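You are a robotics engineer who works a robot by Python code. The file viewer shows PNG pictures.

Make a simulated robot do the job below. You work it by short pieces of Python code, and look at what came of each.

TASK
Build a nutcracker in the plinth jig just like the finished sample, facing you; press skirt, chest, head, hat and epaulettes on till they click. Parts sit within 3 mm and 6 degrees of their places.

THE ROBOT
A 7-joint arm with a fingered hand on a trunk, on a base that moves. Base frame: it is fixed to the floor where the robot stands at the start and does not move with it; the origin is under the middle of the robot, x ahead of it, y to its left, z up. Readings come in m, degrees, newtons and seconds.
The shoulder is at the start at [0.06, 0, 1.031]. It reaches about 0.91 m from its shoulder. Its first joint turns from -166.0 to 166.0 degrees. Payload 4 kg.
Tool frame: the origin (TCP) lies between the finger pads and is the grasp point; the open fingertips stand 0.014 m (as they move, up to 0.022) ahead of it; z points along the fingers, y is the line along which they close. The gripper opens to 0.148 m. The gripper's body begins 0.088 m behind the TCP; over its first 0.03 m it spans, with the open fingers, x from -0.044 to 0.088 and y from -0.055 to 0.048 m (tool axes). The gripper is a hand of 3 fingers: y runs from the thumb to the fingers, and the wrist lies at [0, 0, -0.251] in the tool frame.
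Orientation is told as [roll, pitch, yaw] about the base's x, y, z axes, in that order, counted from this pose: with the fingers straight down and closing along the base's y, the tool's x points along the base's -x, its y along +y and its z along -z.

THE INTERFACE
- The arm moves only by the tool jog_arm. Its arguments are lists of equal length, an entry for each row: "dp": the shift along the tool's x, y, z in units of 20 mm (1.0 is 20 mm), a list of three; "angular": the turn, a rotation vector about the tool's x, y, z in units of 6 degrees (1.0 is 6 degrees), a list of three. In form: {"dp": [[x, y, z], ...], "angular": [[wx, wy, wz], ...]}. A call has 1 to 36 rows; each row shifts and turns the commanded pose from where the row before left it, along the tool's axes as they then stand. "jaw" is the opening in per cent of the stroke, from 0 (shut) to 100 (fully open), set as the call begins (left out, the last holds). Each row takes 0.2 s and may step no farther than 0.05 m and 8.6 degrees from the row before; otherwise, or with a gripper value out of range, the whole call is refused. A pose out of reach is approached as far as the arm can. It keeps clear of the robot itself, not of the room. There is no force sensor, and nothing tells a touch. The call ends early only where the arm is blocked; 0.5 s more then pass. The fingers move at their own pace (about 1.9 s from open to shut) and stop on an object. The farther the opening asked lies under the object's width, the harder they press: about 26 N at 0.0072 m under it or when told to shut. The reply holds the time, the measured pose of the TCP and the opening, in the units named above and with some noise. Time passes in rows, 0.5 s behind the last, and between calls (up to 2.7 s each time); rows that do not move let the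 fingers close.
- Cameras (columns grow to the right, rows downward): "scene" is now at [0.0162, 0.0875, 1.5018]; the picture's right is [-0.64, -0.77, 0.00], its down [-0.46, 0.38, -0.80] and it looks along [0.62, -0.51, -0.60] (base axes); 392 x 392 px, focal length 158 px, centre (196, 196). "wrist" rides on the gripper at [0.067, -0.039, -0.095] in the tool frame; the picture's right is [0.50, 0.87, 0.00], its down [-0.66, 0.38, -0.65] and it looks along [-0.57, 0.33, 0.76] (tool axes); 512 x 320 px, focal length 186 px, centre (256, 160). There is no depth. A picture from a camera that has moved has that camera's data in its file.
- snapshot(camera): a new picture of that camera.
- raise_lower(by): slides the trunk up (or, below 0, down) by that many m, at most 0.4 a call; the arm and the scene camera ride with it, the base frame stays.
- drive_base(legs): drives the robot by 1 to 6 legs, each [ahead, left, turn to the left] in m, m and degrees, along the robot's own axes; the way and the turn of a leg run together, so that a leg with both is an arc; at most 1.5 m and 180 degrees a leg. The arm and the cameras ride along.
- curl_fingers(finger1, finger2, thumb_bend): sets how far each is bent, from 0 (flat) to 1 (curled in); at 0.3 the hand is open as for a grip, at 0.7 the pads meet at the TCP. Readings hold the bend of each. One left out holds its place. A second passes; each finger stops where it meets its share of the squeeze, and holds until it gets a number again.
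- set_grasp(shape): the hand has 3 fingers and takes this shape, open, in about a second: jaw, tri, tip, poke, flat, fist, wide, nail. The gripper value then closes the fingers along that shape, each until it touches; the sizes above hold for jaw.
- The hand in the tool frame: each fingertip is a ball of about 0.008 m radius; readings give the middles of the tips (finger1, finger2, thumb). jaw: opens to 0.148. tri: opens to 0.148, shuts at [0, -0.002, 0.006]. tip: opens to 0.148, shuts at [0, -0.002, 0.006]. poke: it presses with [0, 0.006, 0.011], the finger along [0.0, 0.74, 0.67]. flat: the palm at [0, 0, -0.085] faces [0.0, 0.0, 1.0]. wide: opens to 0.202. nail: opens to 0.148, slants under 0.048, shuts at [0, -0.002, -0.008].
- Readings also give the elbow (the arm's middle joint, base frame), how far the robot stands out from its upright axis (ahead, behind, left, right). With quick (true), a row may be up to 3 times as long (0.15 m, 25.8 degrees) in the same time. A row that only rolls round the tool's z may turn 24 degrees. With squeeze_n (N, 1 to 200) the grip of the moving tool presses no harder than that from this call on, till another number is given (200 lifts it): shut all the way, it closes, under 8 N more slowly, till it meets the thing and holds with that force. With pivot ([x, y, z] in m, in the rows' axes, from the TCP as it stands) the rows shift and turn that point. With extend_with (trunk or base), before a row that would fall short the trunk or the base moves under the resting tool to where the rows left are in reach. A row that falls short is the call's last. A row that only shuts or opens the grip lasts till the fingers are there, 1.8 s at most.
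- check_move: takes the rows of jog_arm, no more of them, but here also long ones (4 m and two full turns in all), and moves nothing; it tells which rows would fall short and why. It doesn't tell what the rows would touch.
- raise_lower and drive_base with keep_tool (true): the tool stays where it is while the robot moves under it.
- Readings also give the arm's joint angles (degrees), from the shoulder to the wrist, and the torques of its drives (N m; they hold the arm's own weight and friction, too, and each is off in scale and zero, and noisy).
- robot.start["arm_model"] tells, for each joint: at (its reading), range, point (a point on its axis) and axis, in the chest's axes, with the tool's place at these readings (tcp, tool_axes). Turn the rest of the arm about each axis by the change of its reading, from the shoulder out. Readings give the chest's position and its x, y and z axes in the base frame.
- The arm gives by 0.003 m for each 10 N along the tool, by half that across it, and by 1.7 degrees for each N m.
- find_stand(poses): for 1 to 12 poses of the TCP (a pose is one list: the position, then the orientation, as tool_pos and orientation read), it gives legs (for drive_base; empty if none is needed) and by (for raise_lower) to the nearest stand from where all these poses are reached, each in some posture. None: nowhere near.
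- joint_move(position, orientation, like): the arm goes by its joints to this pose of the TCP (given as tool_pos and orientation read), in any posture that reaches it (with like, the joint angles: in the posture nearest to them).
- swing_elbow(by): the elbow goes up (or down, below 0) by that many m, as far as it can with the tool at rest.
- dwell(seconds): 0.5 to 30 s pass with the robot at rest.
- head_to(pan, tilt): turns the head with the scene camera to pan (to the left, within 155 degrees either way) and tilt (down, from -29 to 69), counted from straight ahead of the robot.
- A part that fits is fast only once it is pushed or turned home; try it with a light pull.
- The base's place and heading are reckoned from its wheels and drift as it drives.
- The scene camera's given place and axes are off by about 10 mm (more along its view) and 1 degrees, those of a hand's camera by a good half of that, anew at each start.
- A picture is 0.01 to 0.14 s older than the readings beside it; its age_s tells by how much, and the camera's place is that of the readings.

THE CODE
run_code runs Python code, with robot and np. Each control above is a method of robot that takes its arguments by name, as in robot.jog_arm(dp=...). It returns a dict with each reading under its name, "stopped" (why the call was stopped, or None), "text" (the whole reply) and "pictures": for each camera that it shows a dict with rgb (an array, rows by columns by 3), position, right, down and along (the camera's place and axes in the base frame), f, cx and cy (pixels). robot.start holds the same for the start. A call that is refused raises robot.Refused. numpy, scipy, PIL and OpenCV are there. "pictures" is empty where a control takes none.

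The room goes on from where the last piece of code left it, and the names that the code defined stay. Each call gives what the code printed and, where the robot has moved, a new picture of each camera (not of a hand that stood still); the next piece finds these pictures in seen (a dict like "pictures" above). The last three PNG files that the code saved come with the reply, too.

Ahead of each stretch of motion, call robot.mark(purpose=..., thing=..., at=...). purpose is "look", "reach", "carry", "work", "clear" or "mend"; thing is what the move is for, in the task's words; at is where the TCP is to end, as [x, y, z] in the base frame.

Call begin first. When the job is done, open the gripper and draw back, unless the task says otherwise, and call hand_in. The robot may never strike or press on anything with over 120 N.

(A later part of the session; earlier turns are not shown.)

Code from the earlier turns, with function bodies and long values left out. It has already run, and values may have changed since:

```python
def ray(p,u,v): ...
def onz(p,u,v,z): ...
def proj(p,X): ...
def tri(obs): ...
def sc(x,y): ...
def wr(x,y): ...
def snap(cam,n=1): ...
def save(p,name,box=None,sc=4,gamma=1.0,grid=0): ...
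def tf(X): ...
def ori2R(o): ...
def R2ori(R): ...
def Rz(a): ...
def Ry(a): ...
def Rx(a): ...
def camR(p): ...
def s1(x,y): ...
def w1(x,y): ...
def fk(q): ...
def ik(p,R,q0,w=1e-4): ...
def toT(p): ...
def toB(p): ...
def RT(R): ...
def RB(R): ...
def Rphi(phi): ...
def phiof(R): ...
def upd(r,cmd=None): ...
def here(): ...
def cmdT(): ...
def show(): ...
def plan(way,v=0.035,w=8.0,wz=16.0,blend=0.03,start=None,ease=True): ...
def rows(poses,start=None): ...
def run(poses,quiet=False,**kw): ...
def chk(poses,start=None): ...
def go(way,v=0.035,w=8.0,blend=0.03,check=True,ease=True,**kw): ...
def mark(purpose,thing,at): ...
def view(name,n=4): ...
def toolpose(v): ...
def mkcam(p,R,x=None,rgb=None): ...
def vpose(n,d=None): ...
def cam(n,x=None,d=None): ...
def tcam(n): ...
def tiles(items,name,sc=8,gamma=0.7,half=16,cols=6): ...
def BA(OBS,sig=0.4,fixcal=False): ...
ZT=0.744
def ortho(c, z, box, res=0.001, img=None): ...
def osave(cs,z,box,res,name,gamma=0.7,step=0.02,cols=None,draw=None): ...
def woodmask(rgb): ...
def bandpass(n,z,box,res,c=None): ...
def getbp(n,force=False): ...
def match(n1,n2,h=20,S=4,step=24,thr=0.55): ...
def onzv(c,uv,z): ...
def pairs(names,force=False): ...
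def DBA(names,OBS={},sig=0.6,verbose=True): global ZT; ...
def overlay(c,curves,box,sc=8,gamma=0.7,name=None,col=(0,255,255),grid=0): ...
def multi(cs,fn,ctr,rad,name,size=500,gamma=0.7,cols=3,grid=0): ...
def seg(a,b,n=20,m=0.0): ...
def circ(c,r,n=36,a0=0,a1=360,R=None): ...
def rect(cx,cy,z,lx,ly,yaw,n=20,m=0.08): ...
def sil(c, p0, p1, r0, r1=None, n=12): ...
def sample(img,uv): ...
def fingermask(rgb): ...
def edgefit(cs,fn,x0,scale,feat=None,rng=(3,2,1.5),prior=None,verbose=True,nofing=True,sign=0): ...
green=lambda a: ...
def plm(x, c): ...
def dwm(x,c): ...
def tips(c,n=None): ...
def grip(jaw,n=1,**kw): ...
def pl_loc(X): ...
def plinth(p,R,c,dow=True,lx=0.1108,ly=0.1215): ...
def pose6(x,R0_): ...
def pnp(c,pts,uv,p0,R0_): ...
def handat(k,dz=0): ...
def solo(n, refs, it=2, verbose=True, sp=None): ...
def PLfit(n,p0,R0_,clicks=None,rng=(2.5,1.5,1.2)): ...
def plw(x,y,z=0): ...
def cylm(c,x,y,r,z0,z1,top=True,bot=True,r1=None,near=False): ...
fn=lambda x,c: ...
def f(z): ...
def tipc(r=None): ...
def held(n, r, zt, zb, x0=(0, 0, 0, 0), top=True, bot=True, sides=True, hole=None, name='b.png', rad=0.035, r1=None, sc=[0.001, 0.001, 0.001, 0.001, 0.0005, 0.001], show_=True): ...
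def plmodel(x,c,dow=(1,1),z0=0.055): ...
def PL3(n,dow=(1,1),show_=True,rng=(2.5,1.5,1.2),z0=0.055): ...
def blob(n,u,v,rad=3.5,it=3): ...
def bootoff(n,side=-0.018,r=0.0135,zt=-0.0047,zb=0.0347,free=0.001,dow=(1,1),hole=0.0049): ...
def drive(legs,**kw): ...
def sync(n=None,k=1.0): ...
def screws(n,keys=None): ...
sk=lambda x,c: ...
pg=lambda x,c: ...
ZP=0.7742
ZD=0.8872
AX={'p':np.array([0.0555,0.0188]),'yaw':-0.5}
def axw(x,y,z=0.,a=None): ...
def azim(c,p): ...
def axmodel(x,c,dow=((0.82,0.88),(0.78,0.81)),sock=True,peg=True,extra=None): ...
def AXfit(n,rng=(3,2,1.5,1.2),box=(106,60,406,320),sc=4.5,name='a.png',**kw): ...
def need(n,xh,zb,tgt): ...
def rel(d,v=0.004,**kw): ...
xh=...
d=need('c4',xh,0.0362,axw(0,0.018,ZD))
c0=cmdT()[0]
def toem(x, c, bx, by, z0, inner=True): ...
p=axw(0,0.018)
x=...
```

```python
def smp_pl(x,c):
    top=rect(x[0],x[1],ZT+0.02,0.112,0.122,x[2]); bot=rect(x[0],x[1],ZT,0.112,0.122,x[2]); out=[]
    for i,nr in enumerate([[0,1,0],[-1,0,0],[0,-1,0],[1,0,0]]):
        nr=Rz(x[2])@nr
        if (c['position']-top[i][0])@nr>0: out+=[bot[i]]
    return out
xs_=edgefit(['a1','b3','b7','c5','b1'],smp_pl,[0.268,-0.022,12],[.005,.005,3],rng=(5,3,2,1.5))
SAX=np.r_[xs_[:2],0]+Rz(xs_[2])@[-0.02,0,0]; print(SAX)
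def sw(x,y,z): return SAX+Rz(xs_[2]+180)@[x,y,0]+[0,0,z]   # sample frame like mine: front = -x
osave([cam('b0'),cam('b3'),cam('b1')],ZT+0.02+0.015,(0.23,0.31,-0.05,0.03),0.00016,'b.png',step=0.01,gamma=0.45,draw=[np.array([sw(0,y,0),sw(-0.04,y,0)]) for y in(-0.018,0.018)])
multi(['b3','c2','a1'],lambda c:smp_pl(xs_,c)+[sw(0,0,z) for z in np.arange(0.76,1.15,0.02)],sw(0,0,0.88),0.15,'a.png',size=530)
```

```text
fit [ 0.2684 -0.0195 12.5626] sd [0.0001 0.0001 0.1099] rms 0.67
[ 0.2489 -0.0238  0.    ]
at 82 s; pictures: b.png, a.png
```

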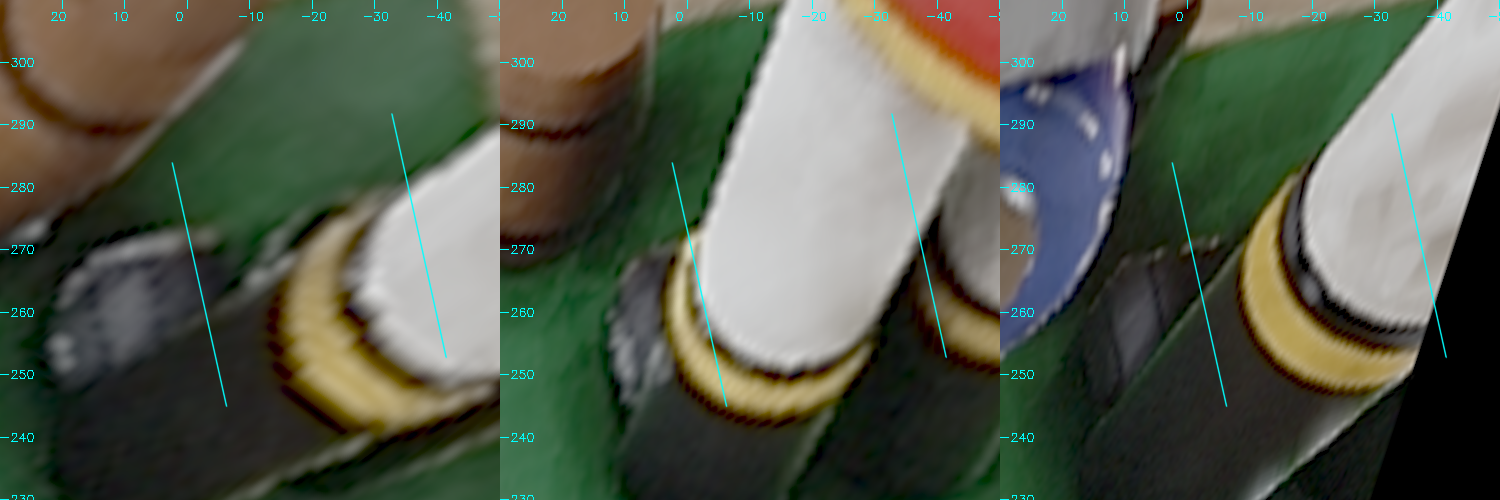

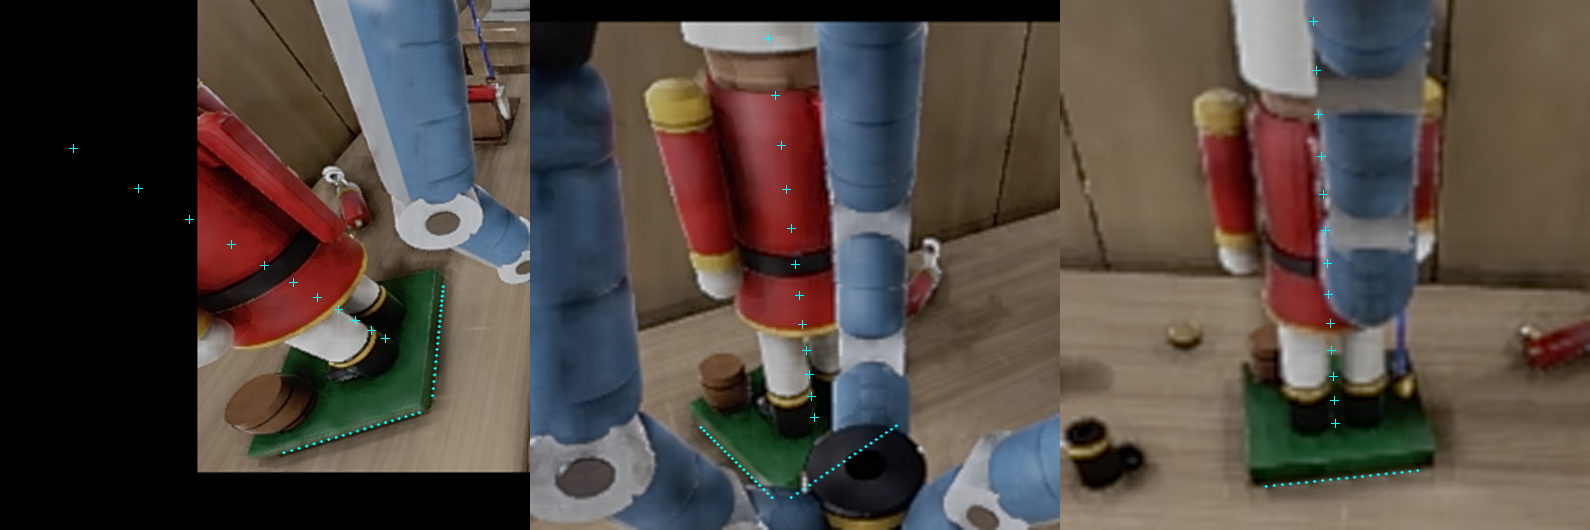

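```python
mark('mend','boot',cmdT()[0])
grip(0,squeeze_n=8)
c0,cR=cmdT()
go([(c0+[0,0,0.0005],Rz(3.9)@cR)],w=2)
grip(30); view('c6'); solo('c6',['a1','a2','c2'],sp=np.r_[.001,.001,.0005,.0012,.0012,.002])
AXfit('c6',dow=((0.83,0.88),(0.83,0.88)),name=None)
p=axw(0,0.018)
x=edgefit(['c6'],lambda x,c:toem(x,c,p[0],p[1],ZP),[179,0.012,0.0075,0,0.03,0.016,0.0074,0.0265],[3,.001,.003,.001,.001,.002,.001,.002],rng=(1.5,1.2))
osave([cam('c6')],ZP+0.014,(0.0,0.09,-0.03,0.06),0.0001,'b.png',step=0.01,gamma=0.5,draw=[np.array([axw(0.0,y),axw(-0.04,y)]) for y in(-0.018,0.018)])
```

```text
t 84.2 T [0.0557 0.034  0.8099] rpy [  0.    0.1 -60.1] phi -30.1 err mm [-0.2 -0.1 -1.3] deg [ 0.09  0.05 -0.1 ] w 0.0227 stop None
  q [-11.0, 48.5, -46.0, 126.3, 67.2, 35.7, -115.7] tau [-0.13, -17.81, -2.77, -2.01, -0.19, 0.02, -0.03] bend [0.63, 0.64, 0.64]
  tips [[0.0182, 0.0098, 0.0054], [-0.0178, 0.0092, 0.0058], [0.001, -0.0183, 0.005]]
t 85.4 T [0.054  0.0352 0.8116] rpy [ -0.1   0.  -56.3] phi -26.3 err mm [-2.   1.1 -0.1] deg [-0.06  0.08 -0.2 ] w 0.023 stop None
  q [-10.6, 47.8, -45.3, 126.6, 66.5, 35.0, -119.1] tau [-0.11, -16.84, -2.6, -2.44, -0.02, -0.03, -0.03] bend [0.63, 0.64, 0.64]
t 86.8 T [0.054  0.0352 0.8117] rpy [ -0.1   0.  -56.3] phi -26.3 err mm [-2.   1.1  0. ] deg [-0.06  0.08 -0.2 ] w 0.0447 stop None
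  q [-10.6, 47.9, -45.3, 126.6, 66.5, 35.0, -119.1] tau [-0.1, -17.37, -2.66, -2.4, -0.07, -0.01, -0.04] bend [0.58, 0.58, 0.58]
  tips [[0.0258, 0.0142, 0.0055], [-0.0266, 0.0152, 0.0054], [-0.0002, -0.029, 0.0057]]
c6 mount [ 0.0655 -0.038  -0.0948] [-37.1  -21.36  57.39] | vs cmd [ 0.0676 -0.0387 -0.0949] [-36.98 -21.48  57.55]
c6 matches [('a1', 40), ('a2', 10), ('c2', 51)] d [ 0.7  -0.4  -0.45] [-0.07  0.05 -0.06] rms 0.37 pose [0.0555 0.0344 0.8112]
fit [ 0.0559  0.0176 -0.5694] sd [0.0001 0.0001 0.0852] rms 0.65
fit [178.2589   0.0121   0.0058   0.       0.03     0.0169   0.0082   0.027 ] sd [1.0878 0.0002 0.0022 0.0006 0.001  0.0016 0.0007 0.0008] rms 0.25
at 87 s; pictures: scene, wrist, b.png
```

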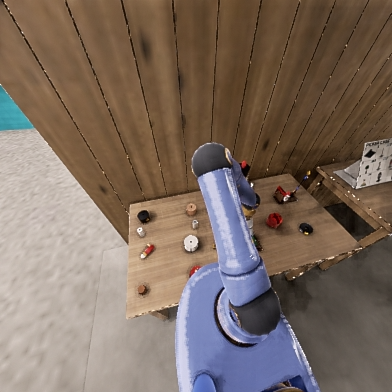

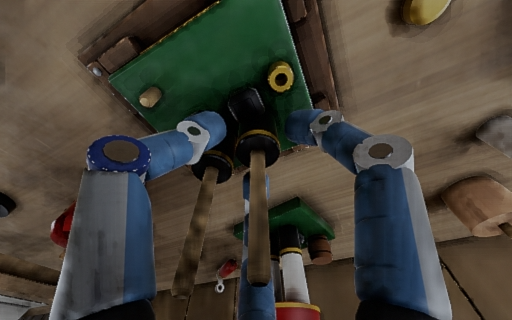

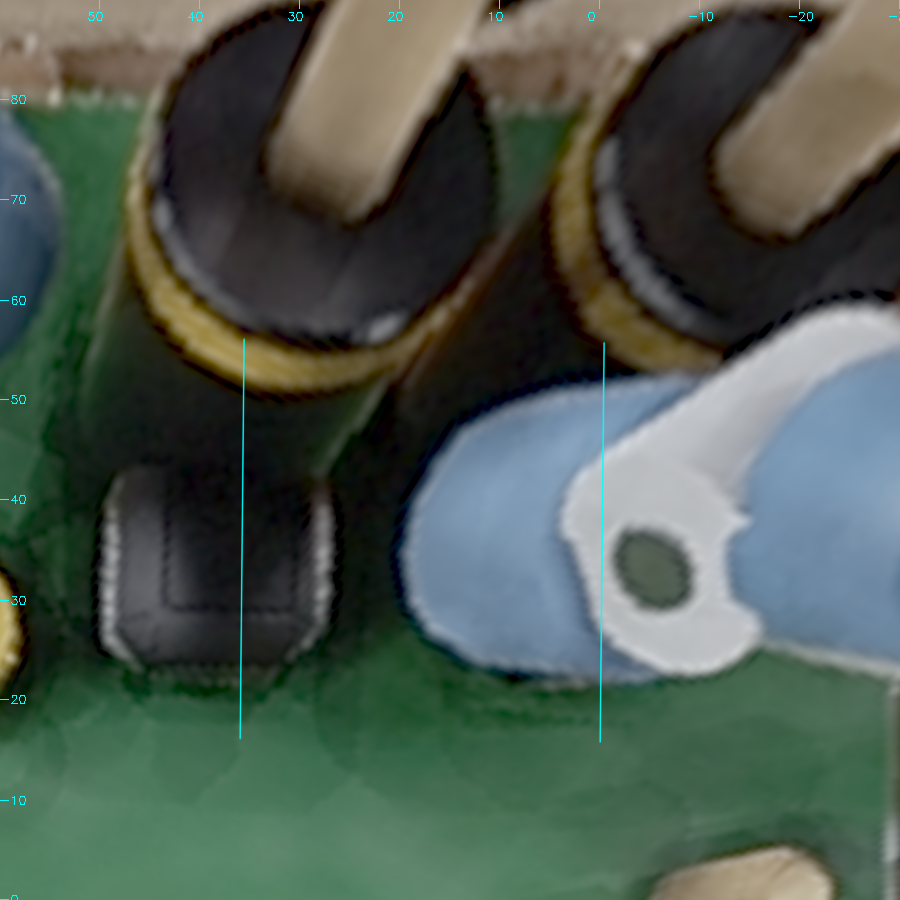

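```python
def path(*parts):
    # parts: (way,kwargs) pieces planned one after the other (each slows down at its end)
    ps=[];st=cmdT()
    for way,kw in parts:
        q=plan(way,start=st,**kw); ps+=q; st=q[-1]
    return ps
def gop(*parts,check=True,**kw):
    ps=path(*parts)
    if check:
        t=chk(ps)
        if not t.startswith('every row is in reach'): print('CHECK:',t); raise RuntimeError('not in reach')
    return run(ps,**kw)
sync('c6',0.5); c0=cmdT()[0]
mark('reach','leg',[0.1844,0.2387,0.779])
gop(([([c0[0],c0[1],0.935],None)],dict(v=0.035)),([([0.11,0.14,0.94],5),([0.1844,0.2387,0.875],30),([0.1844,0.2387,0.835],30)],dict(v=0.035,blend=0.02)))
view('d0'); c=cam('d0'); g=onz(c,*proj(c,[0.1844,0.2387,0.797]),0.797)
lf=lambda x,c:cylm(c,x[0],x[1],x[2],ZT,x[3],r1=x[4],near=True)+[circ([x[0],x[1],x[3]],0.0049,16)]
xl=edgefit(['d0'],lf,[0.1844,0.2387,0.0125,0.797,0.0125],[.003,.003,.001,.002,.001],rng=(4,2.5,1.5))
overlay(c,lf(xl,c),(0,0,512,320),3,name='a.png',grid=20)
```

```text
t 90.7 T [0.1808 0.2403 0.8328] rpy [0. 0. 0.] phi 30.0 err mm [-3.6  1.6 -2.2] deg [0. 0. 0.] w 0.0449 stop None
  q [-34.7, 48.3, -39.3, 108.8, 46.7, 40.4, -122.5] tau [-0.39, -20.44, -2.75, -3.77, -0.14, 0.13, -0.01] bend [0.58, 0.58, 0.58]
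d0 mount [ 0.0675 -0.0396 -0.0946] [-36.9  -21.31  57.33] | vs cmd [ 0.0711 -0.038  -0.0924] [-36.9  -21.31  57.33]
fit [0.1827 0.2388 0.0139 0.7952 0.0134] sd [0.0003 0.0001 0.0002 0.0005 0.0001] rms 0.76
at 91 s; pictures: scene, wrist, a.png
```

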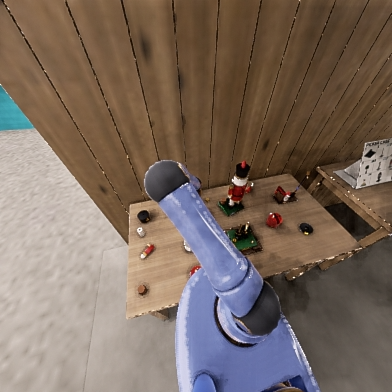

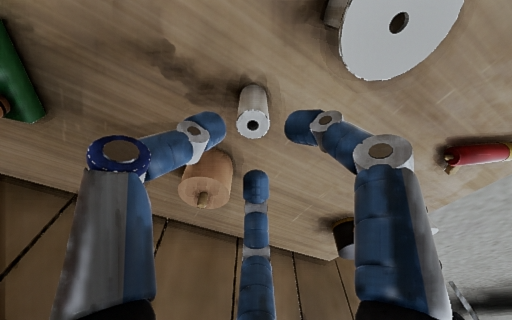

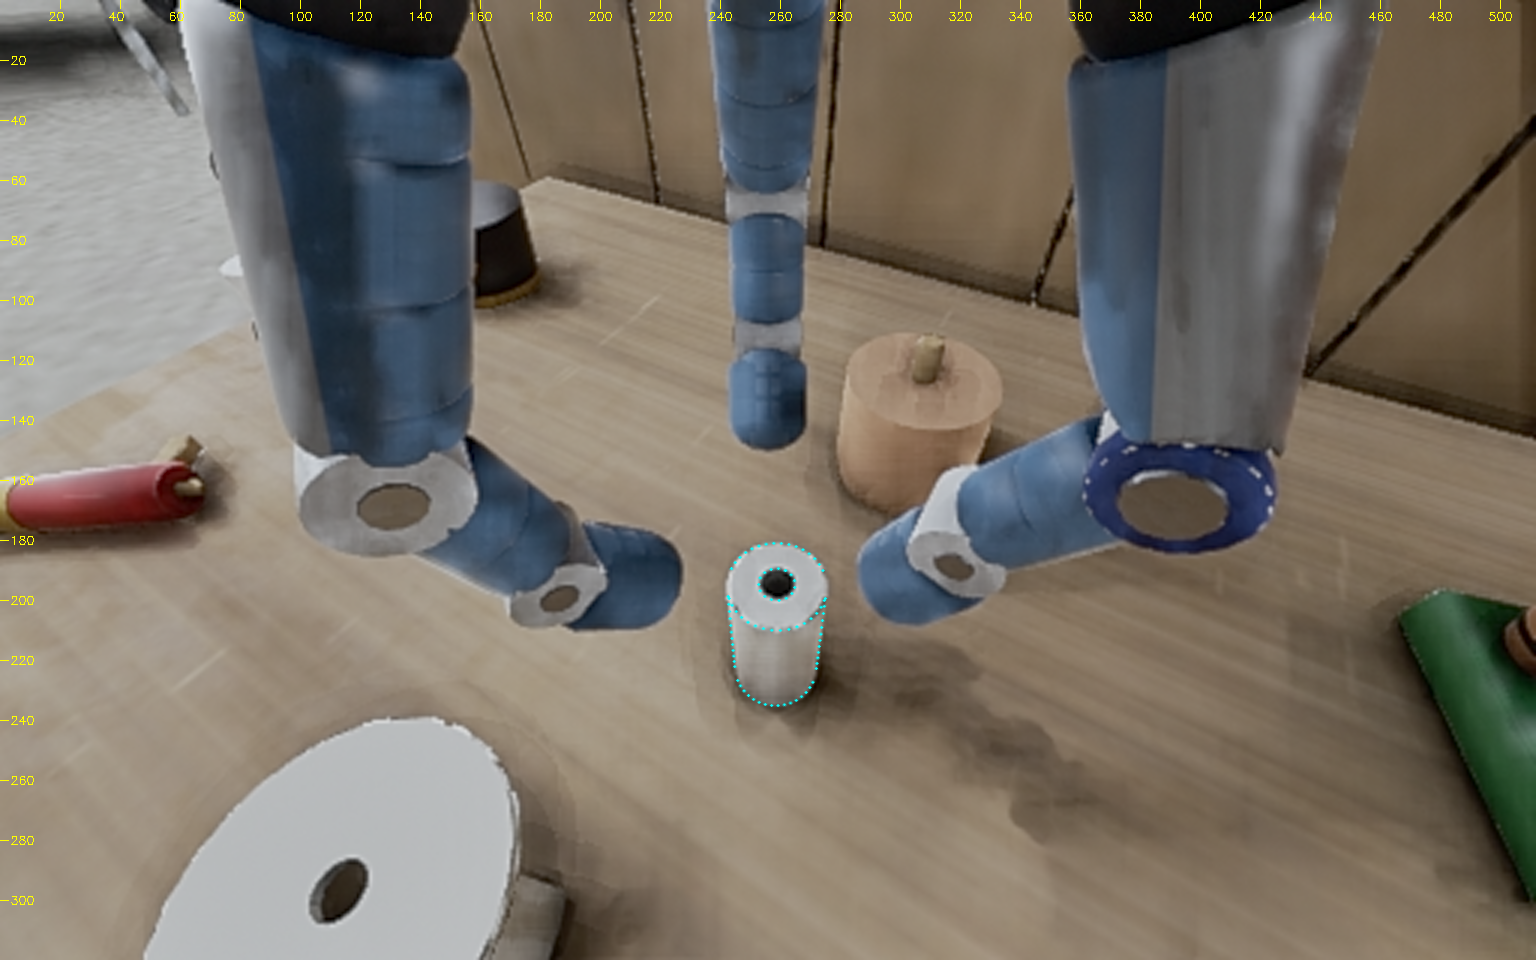

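```python
sync('d0')
go([([0.1822,0.2383,0.779],30)],v=0.02)
grip(0,squeeze_n=14); view('d1'); zt1=vpose('d1')[0][2]
xh=held('d1',0.0135,zt1-0.797,zt1-ZT,x0=(-0.001,0.001,-0.001,0.001),hole=0.0049,sc=[.001,.001,.001,.001,.0003,.0003],show_=False); print(tipc(),zt1)
zb=zt1-ZT; zt_=zt1-0.797; g=axw(0,-0.018)
mark('carry','leg',[g[0],g[1],0.85])
c0=cmdT()[0]
go([([c0[0],c0[1],0.85],30),([0.12,0.12,0.955],30),([g[0],g[1],0.955],30),([g[0],g[1],ZD+zb+0.008],30)],v=0.035,blend=0.015); view('d2')
solo('d2',['a1','a6','c2'],sp=np.r_[.001,.001,.0005,.0012,.0012,.002]); screws('d2')
AXfit('d2',dow=((0.82,0.85),(0.82,0.87)))
xh=held('d2',0.0135,zt_,zb,x0=xh[:4],hole=0.0049,sc=[.001,.001,.001,.001,.0003,.0003])
d=need('d2',xh,zb,axw(0,-0.018,ZD))
```

```text
t 92.0 T [0.1849 0.2399 0.7793] rpy [0. 0. 0.] phi 30.0 err mm [2.7 1.6 0.3] deg [0. 0. 0.] w 0.0449 stop None
  q [-31.3, 55.1, -34.8, 106.5, 52.7, 36.1, -126.7] tau [0.05, -22.15, -2.49, -2.92, 0.0, -0.11, -0.07] bend [0.58, 0.58, 0.58]
t 93.7 T [0.1848 0.2397 0.7795] rpy [ 0.   0.  -0.1] phi 29.9 err mm [2.6 1.4 0.5] deg [ 0.   0.  -0.1] w 0.0236 stop None
  q [-31.3, 55.0, -34.8, 106.5, 52.7, 36.1, -126.7] tau [-0.1, -21.51, -2.62, -3.24, -0.06, 0.06, -0.03] bend [0.65, 0.66, 0.63]
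  tips [[0.0155, 0.0093, 0.005], [-0.0142, 0.0079, 0.0049], [-0.0001, -0.02, 0.0053]]
d1 mount [ 0.0674 -0.0383 -0.0974] [-37.02 -21.35  57.32] | vs cmd [ 0.0649 -0.0368 -0.0979] [-37.01 -21.38  57.42]
fit [ 0.0005 -0.0008  0.0008 -0.0009 -0.0001  0.0007] sd [0.0002 0.0001 0.0002 0.0002 0.0001 0.0003] rms 0.69
(array([ 0.0011, -0.0019]), np.float64(0.018183627552218366)) 0.7806763492040945
t 96.9 T [ 0.0588 -0.0005  0.9361] rpy [ 0.1  0.  -0.1] phi 29.9 err mm [ 3.1 -0.1  2.5] deg [ 0.1 -0.  -0.1] w 0.024 stop None
  q [-11.8, 30.0, -53.6, 121.2, 34.5, 45.4, -153.3] tau [-0.42, -14.91, -2.24, -4.42, -0.13, -0.11, 0.0] bend [0.65, 0.66, 0.63]
d2 mount [ 0.0665 -0.0366 -0.0955] [-36.97 -21.3   57.31] | vs cmd [ 0.0635 -0.0368 -0.0979] [-37.05 -21.29  57.43]
d2 matches [('a1', 61), ('a6', 104), ('c2', 46)] d [ 0.78 -0.85 -0.53] [-0.07 -0.05  0.02] rms 0.22 pose [ 0.0599 -0.0003  0.9358]
NL [-0.  0.] | FR [ 0.1 -0.5] | FL [ 4.1 -2.8] | 
fit [ 0.0558  0.0166 -1.2447] sd [0.0002 0.0002 0.2098] rms 0.4
fit [ 0.0006 -0.0015  0.0017 -0.0011 -0.0001  0.0004] sd [0.0003 0.0001 0.0002 0.0002 0.0001 0.0003] rms 0.55
bottom [ 0.0582 -0.0014  0.8969] target [ 0.0554 -0.0014  0.8872] need mm [-2.8 -0.  -9.7] tips (array([ 0.0012, -0.002 ]), np.float64(0.01829721429391433))
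at 97 s; pictures: scene, wrist, a.png, b.png
```

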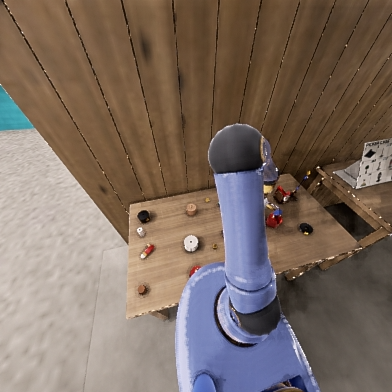

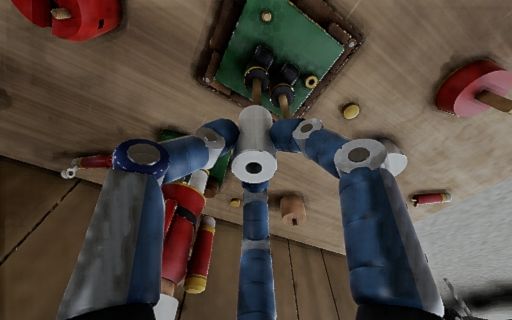

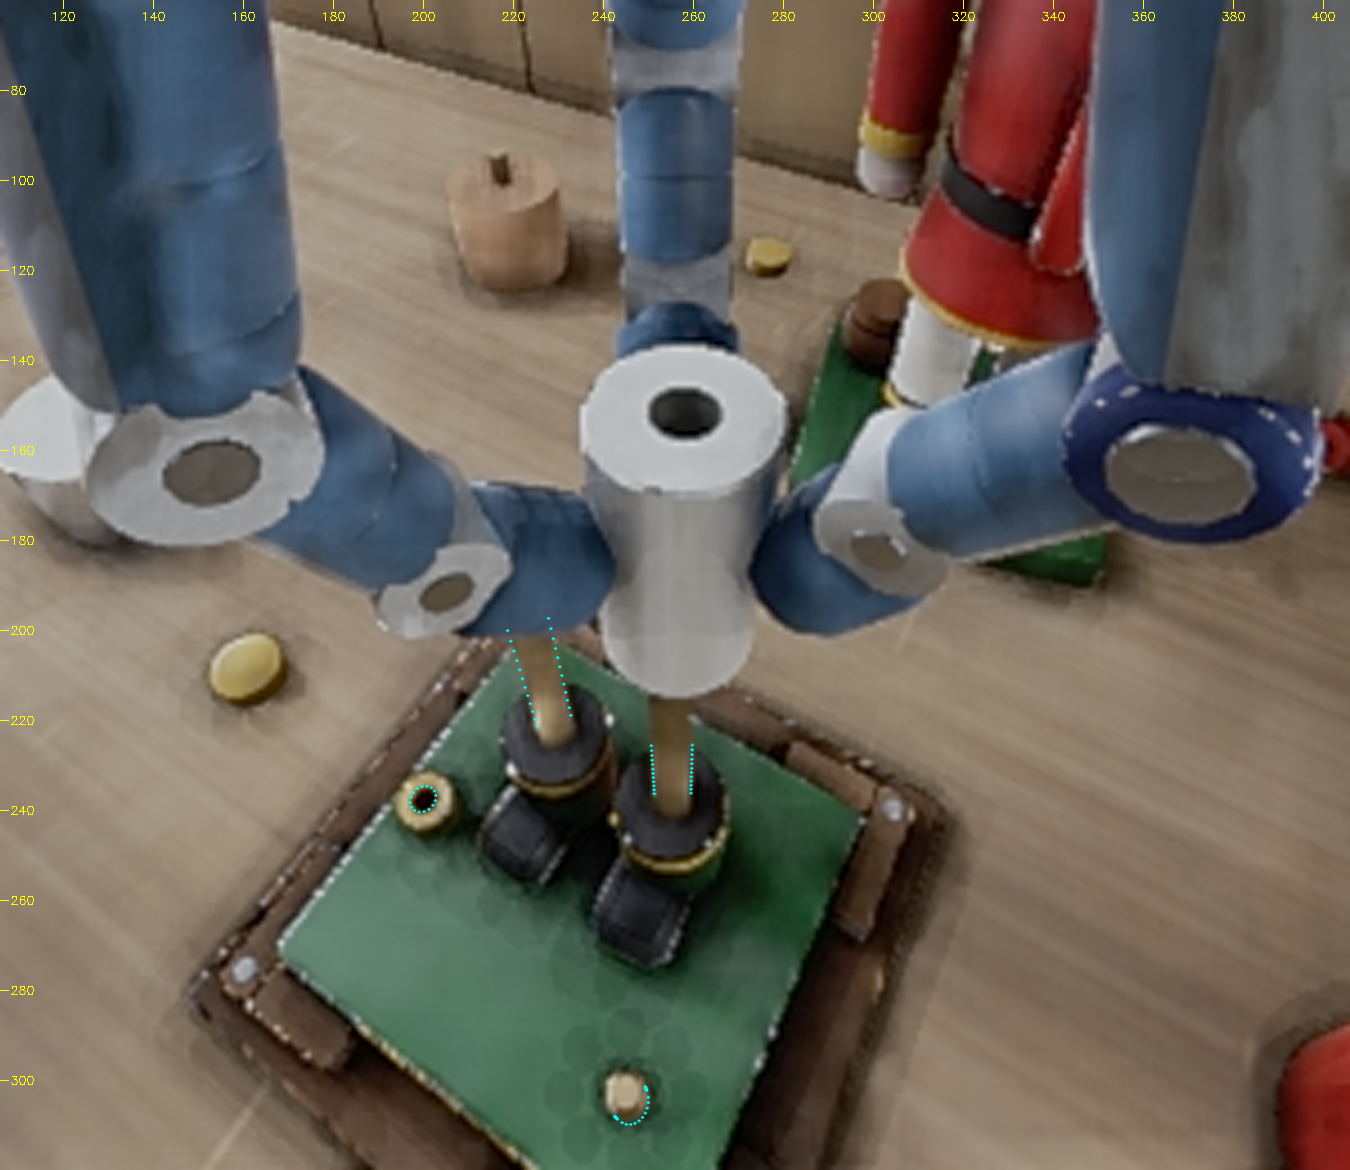

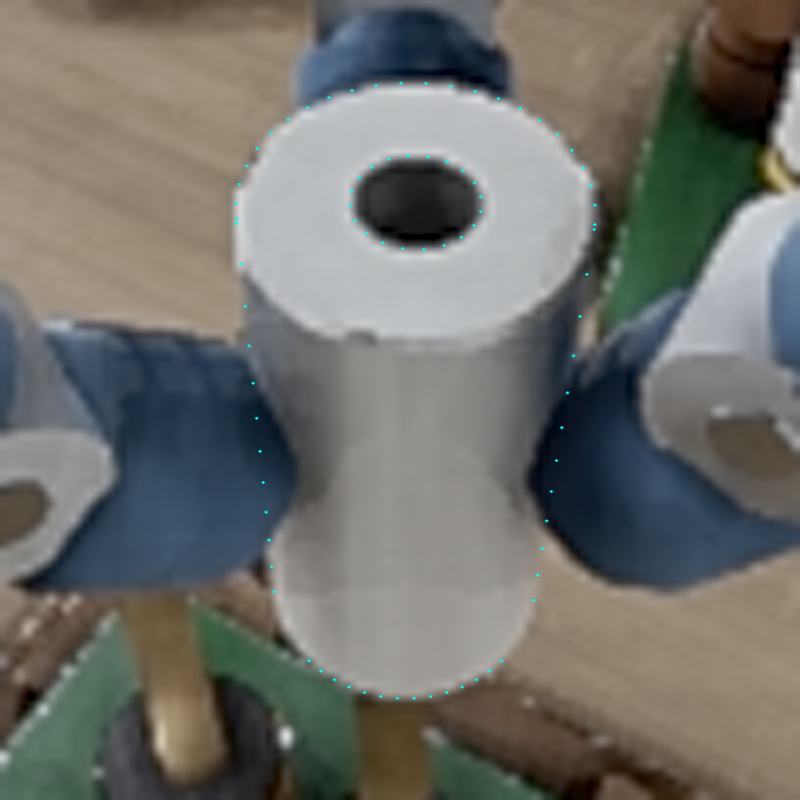

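```python
sync('d2',0.75)
def nudge(n,d,dz,v=0.004,k=0.6,extra=None,**kw):
    e=vpose(n)[0]-cmdT()[0]; e[2]=0
    c0=cmdT()[0]+np.r_[d[:2],0]+k*e
    way=[(c0+[0,0,dz],None)] if extra is None else [(c0+[0,0,dz],None),(c0+[0,0,dz+extra],None)]
    return go(way,v=v,blend=0.0003,**kw)
SPV=np.r_[.001,.001,.0005,.0012,.0012,.002]
nudge('d2',d,-0.0075); view('d3'); solo('d3',['a1','a6','d2'],sp=SPV)
AXfit('d3',dow=((0.82,0.85),(0.82,0.87)),name=None)
d=need('d3',xh,zb,axw(0,-0.018,ZD))
```

```text
t 97.7 T [0.0567 0.0002 0.9297] rpy [ 0.   0.  -0.1] phi 29.9 err mm [-0.   0.6  2. ] deg [-0.02  0.05 -0.05] w 0.024 stop None
  q [-10.9, 30.3, -52.8, 122.0, 35.2, 44.3, -154.2] tau [-0.12, -14.62, -2.16, -4.47, -0.07, -0.04, -0.05] bend [0.65, 0.66, 0.63]
d3 mount [ 0.0672 -0.0387 -0.0943] [-37.11 -21.34  57.34] | vs cmd [ 0.0672 -0.038  -0.0963] [-37.06 -21.33  57.4 ]
d3 matches [('a1', 62), ('a6', 105), ('d2', 143)] d [ 0.31 -0.65 -0.06] [-0.03 -0.02 -0.01] rms 0.19 pose [ 0.057  -0.0003  0.9293]
fit [ 0.0544  0.0157 -2.4413] sd [0.0003 0.0002 0.2833] rms 0.5
bottom [ 0.0553 -0.0014  0.8905] target [ 0.0536 -0.0023  0.8872] need mm [-1.6 -0.9 -3.3] tips (array([ 0.0012, -0.002 ]), np.float64(0.01829721429391433))
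at 98 s; pictures: scene, wrist
```

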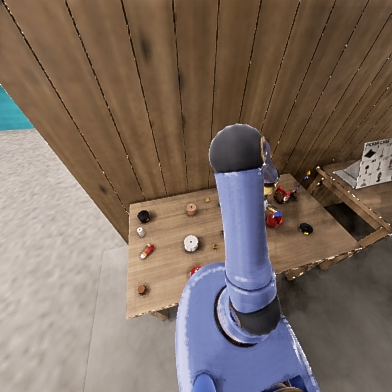

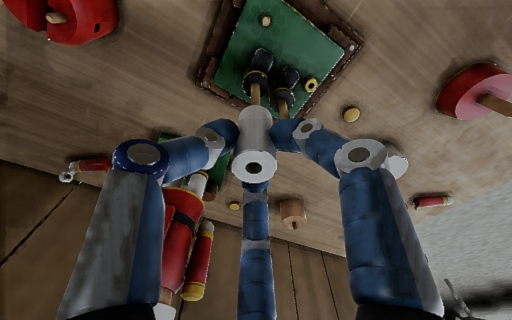

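```python
def AXfit(n,rng=(2.5,1.5,1.2),box=(106,60,406,320),sc=4.5,name='a.png',sy=0.1,keep=True,**kw):
    x=edgefit([n],lambda x,c:axmodel(x,c,**kw),[*AX['p'],AX['yaw']],[.002,.002,sy],None,rng=rng)
    if keep: AX['p']=x[:2].copy(); AX['yaw']=x[2]
    if name: overlay(cam(n),axmodel(x,cam(n),**kw),box,sc,name=name,grid=20)
    return x
def pledge(x,c):
    o=axw(-0.02,0,ZP,x); return rect(o[0],o[1],ZP,0.1112,0.1212,x[2],24,0.06)
for n in ['d2','d3']:
    AX['p']=np.array([0.0559,0.0176]); AX['yaw']=-0.57
    AXfit(n,dow=((0.82,0.85),(0.82,0.87)),peg=False,keep=False,name=None)
    AXfit(n,dow=((0.82,0.85),(0.82,0.87)),peg=False,extra=pledge,sy=0.5,box=(150,180,330,320),sc=8)
d=need('d3',xh,zb,axw(0,-0.018,ZD))
```

```text
fit [ 0.0562  0.0168 -0.5894] sd [0.0002 0.0002 0.0995] rms 0.44
fit [ 0.0565  0.0172 -0.5602] sd [0.0001 0.0001 0.1775] rms 0.74
fit [ 0.056   0.0168 -0.5914] sd [0.0002 0.0002 0.0996] rms 0.58
fit [ 0.0538  0.0153 -1.3184] sd [0.0001 0.0001 0.1425] rms 0.64
bottom [ 0.0553 -0.0014  0.8905] target [ 0.0534 -0.0027  0.8872] need mm [-1.8 -1.3 -3.3] tips (array([ 0.0012, -0.002 ]), np.float64(0.01829721429391433))
at 98 s; pictures: a.png
```

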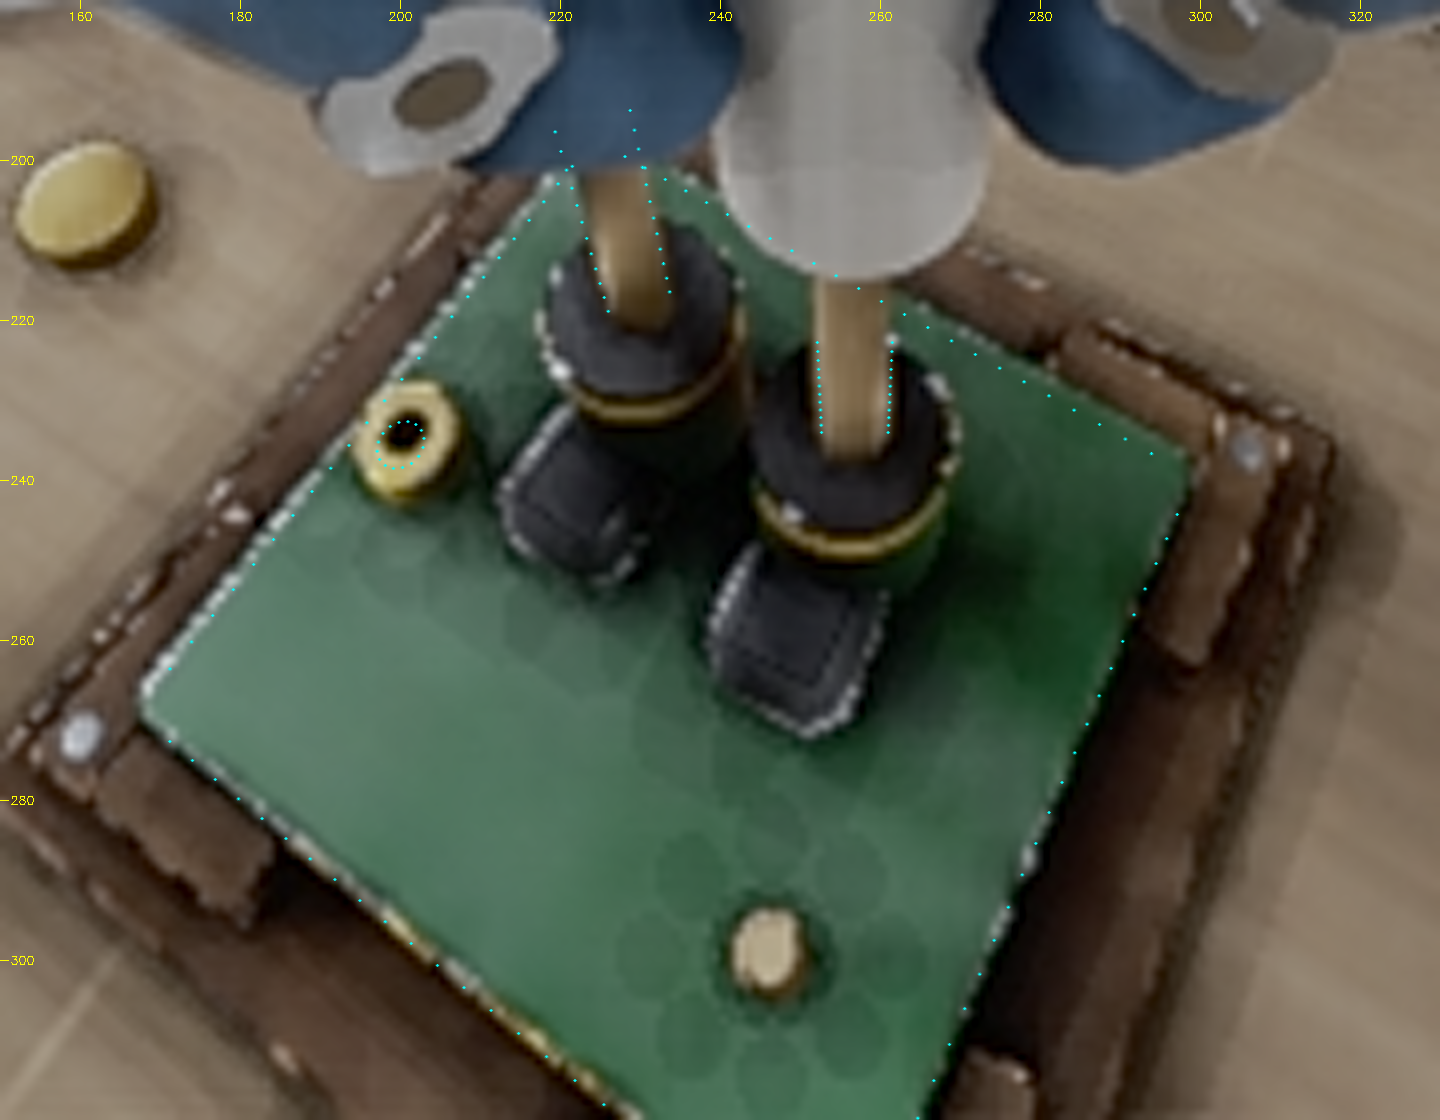

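```python
AX['p']=np.array([0.0561,0.0169]); AX['yaw']=-0.58
d=need('d3',xh,zb,axw(0,-0.018,ZD))
nudge('d3',d,-0.001,v=0.003,k=0.3,extra=-0.012); view('d4'); solo('d4',['a1','a6','d2'],sp=SPV)
xh=held('d4',0.0135,zt_,zb,x0=xh[:4],hole=0.0049,sc=[.001,.001,.001,.001,.0003,.0003],show_=False)
d=need('d4',xh,zb,axw(0,-0.018,ZD))
p=axw(0,-0.018)
x=edgefit(['d2','d3','d4'],lambda x,c:toem(x,c,p[0],p[1],ZP),[185,0.012,0.007,0,0.03,0.016,0.0074,0.0265],[3,.001,.003,.001,.001,.002,.001,.002],rng=(1.5,1.2))
osave([cam('d3'),cam('d4')],ZP+0.015,(0.01,0.07,-0.025,0.055),0.0001,'b.png',step=0.01,gamma=0.5,draw=[np.array([axw(0.0,y),axw(-0.04,y)]) for y in(-0.018,0.018)])
```

```text
bottom [ 0.0553 -0.0014  0.8905] target [ 0.0559 -0.0011  0.8872] need mm [ 0.7  0.3 -3.3] tips (array([ 0.0012, -0.002 ]), np.float64(0.01829721429391433))
t 99.4 T [ 0.057  -0.      0.9138] rpy [ 0.1  0.  -0.1] phi 29.9 err mm [-0.5  0.  -0.9] deg [ 0.08  0.05 -0.05] w 0.024 stop None
  q [-8.8, 32.0, -50.3, 122.2, 37.2, 42.5, -155.8] tau [0.22, -14.8, -2.14, -4.16, -0.06, -0.32, -0.07] bend [0.65, 0.66, 0.63]
d4 mount [ 0.0663 -0.0388 -0.0964] [-36.92 -21.34  57.33] | vs cmd [ 0.0667 -0.0389 -0.0954] [-36.96 -21.28  57.41]
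d4 matches [('a1', 60), ('a6', 102), ('d2', 137)] d [ 0.61 -0.96  0.57] [-0.05 -0.05 -0.  ] rms 0.23 pose [ 0.058 -0.001  0.915]
fit [ 0.001  -0.0021  0.0017 -0.0008 -0.0001  0.0003] sd [0.0002 0.0001 0.0002 0.0002 0.0001 0.0003] rms 0.5
bottom [ 0.0563 -0.0018  0.8762] target [ 0.0559 -0.0011  0.8872] need mm [-0.4  0.7 11. ] tips (array([ 0.0012, -0.002 ]), np.float64(0.01829721429391433))
fit [184.6383   0.012    0.0055  -0.0003   0.03     0.0158   0.0074   0.0271] sd [1.1485 0.0001 0.0026 0.0005 0.001  0.0019 0.0004 0.0004] rms 0.37
at 99 s; pictures: scene, wrist, b.png
```

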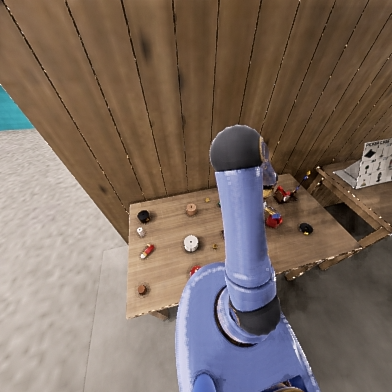

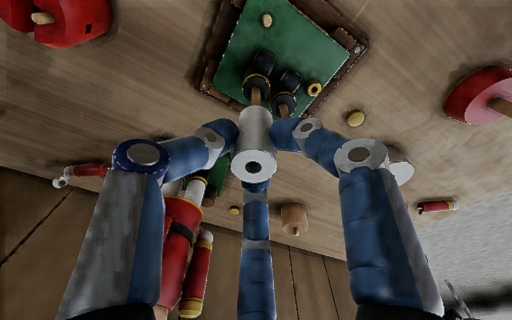

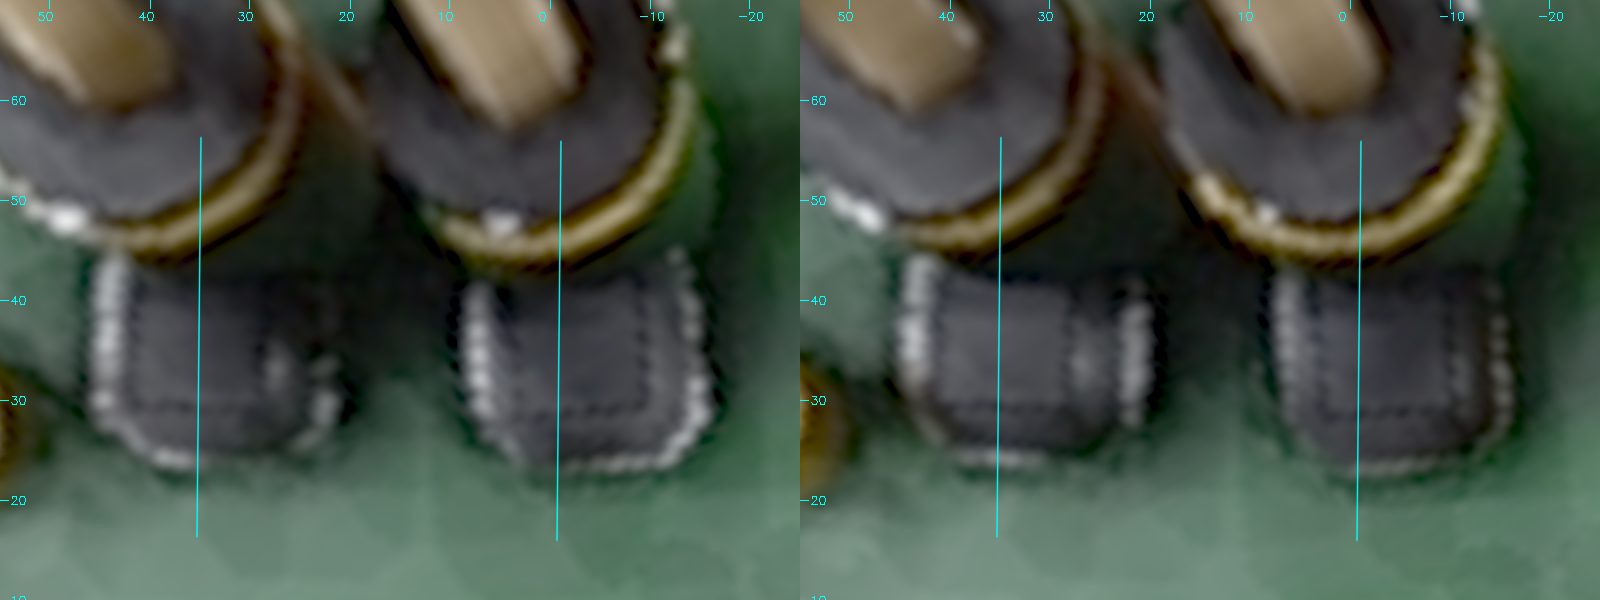

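```python
c0=cmdT()[0]
go([([c0[0],c0[1],0.8525],None)],v=0.014)
mark('mend','boot',[c0[0],c0[1],0.811])
grip(28)
go([([0.0555,-0.0008,0.811],32.5)],v=0.014)
grip(0,squeeze_n=8)
c0,cR=cmdT()
go([(c0+[0,0,0.0005],Rz(-5.3)@cR)],w=2)
mark('clear','leg',[c0[0],c0[1],0.935])
grip(30); view('d5'); solo('d5',['a1','a8','a9','d2'],sp=SPV)
AXfit('d5',dow=((0.872,0.884),(0.83,0.88)))
p=axw(0,-0.018)
x=edgefit(['d5'],lambda x,c:toem(x,c,p[0],p[1],ZP),[179,0.012,0.007,0,0.03,0.016,0.0074,0.027],[3,.001,.003,.001,.001,.002,.001,.002],rng=(1.5,1.2))
osave([cam('d5')],ZP+0.015,(0.01,0.07,-0.025,0.055),0.0001,'b.png',step=0.01,gamma=0.5,draw=[np.array([axw(0.0,y),axw(-0.04,y)]) for y in(-0.018,0.018)])
```

```text
t 101.0 T [0.0579 0.0001 0.854 ] rpy [ 0.   0.  -0.1] phi 29.9 err mm [0.5 0.1 1.5] deg [-0.02  0.05 -0.05] w 0.0239 stop None
  q [5.1, 36.0, -32.8, 123.1, 38.0, 31.2, -156.1] tau [0.12, -17.85, -1.8, -3.39, -0.04, -0.16, -0.06] bend [0.64, 0.66, 0.63]
t 102.2 T [ 0.058  -0.0001  0.8542] rpy [ 0.   0.  -0.1] phi 29.9 err mm [ 0.5 -0.1  1.7] deg [-0.02  0.05 -0.05] w 0.0406 stop None
  q [5.1, 35.9, -32.8, 123.2, 38.0, 31.2, -156.2] tau [-0.13, -17.15, -1.69, -3.62, -0.05, 0.03, -0.04] bend [0.59, 0.59, 0.59]
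  tips [[0.0254, 0.0139, 0.0059], [-0.0234, 0.015, 0.0054], [0.0002, -0.0278, 0.0057]]
t 103.6 T [ 0.0555 -0.0021  0.8111] rpy [-0.   0.2  2.8] phi 32.8 err mm [-0.  -1.3  0.1] deg [-0.01  0.2   0.3 ] w 0.0408 stop None
  q [16.1, 40.0, -19.8, 122.5, 33.7, 22.9, -155.5] tau [0.07, -19.3, -1.1, -3.06, 0.03, 0.04, -0.07] bend [0.59, 0.59, 0.59]
t 104.9 T [ 0.0554 -0.0023  0.8112] rpy [0.  0.1 2.7] phi 32.7 err mm [-0.1 -1.5  0.2] deg [-0.   0.1  0.2] w 0.0249 stop None
  q [16.1, 40.0, -19.8, 122.5, 33.7, 22.9, -155.6] tau [-0.21, -18.15, -1.04, -3.1, -0.02, 0.25, -0.04] bend [0.63, 0.64, 0.63]
  tips [[0.0176, 0.011, 0.006], [-0.0172, 0.01, 0.0051], [0.0002, -0.0189, 0.0059]]
t 106.5 T [ 0.0552 -0.001   0.8119] rpy [-0.2  0.3 -2.7] phi 27.3 err mm [-0.3 -0.2  0.4] deg [-0.19  0.31  0.1 ] w 0.0235 stop None
  q [16.7, 39.5, -19.0, 122.7, 31.9, 22.6, -148.6] tau [-0.15, -18.78, -1.02, -3.11, -0.05, 0.12, -0.05] bend [0.64, 0.64, 0.64]
t 107.8 T [ 0.0553 -0.0009  0.812 ] rpy [-0.2  0.3 -2.7] phi 27.3 err mm [-0.2 -0.1  0.5] deg [-0.19  0.31  0.1 ] w 0.0428 stop None
  q [16.7, 39.5, -19.0, 122.7, 31.9, 22.6, -148.6] tau [-0.15, -18.42, -1.12, -3.12, -0.07, 0.03, -0.02] bend [0.58, 0.58, 0.59]
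  tips [[0.0263, 0.0149, 0.0055], [-0.026, 0.0155, 0.0063], [0.0004, -0.0298, 0.0053]]
d5 mount [ 0.0663 -0.0371 -0.096 ] [-37.11 -21.49  57.26] | vs cmd [ 0.066  -0.0369 -0.097 ] [-36.78 -21.28  57.21]
d5 matches [('a1', 28), ('a8', 20), ('a9', 34), ('d2', 39)] d [ 0.27 -1.15 -0.6 ] [-0.02 -0.04  0.02] rms 0.28 pose [ 0.056  -0.0012  0.8119]
fit [ 0.0561  0.0172 -0.8734] sd [0.0001 0.0001 0.0674] rms 0.67
fit [178.7787   0.012    0.0076  -0.       0.03     0.0156   0.0076   0.0277] sd [1.2141 0.0002 0.002  0.0006 0.001  0.0018 0.0006 0.0008] rms 0.15
at 108 s; pictures: scene, wrist, a.png, b.png
```

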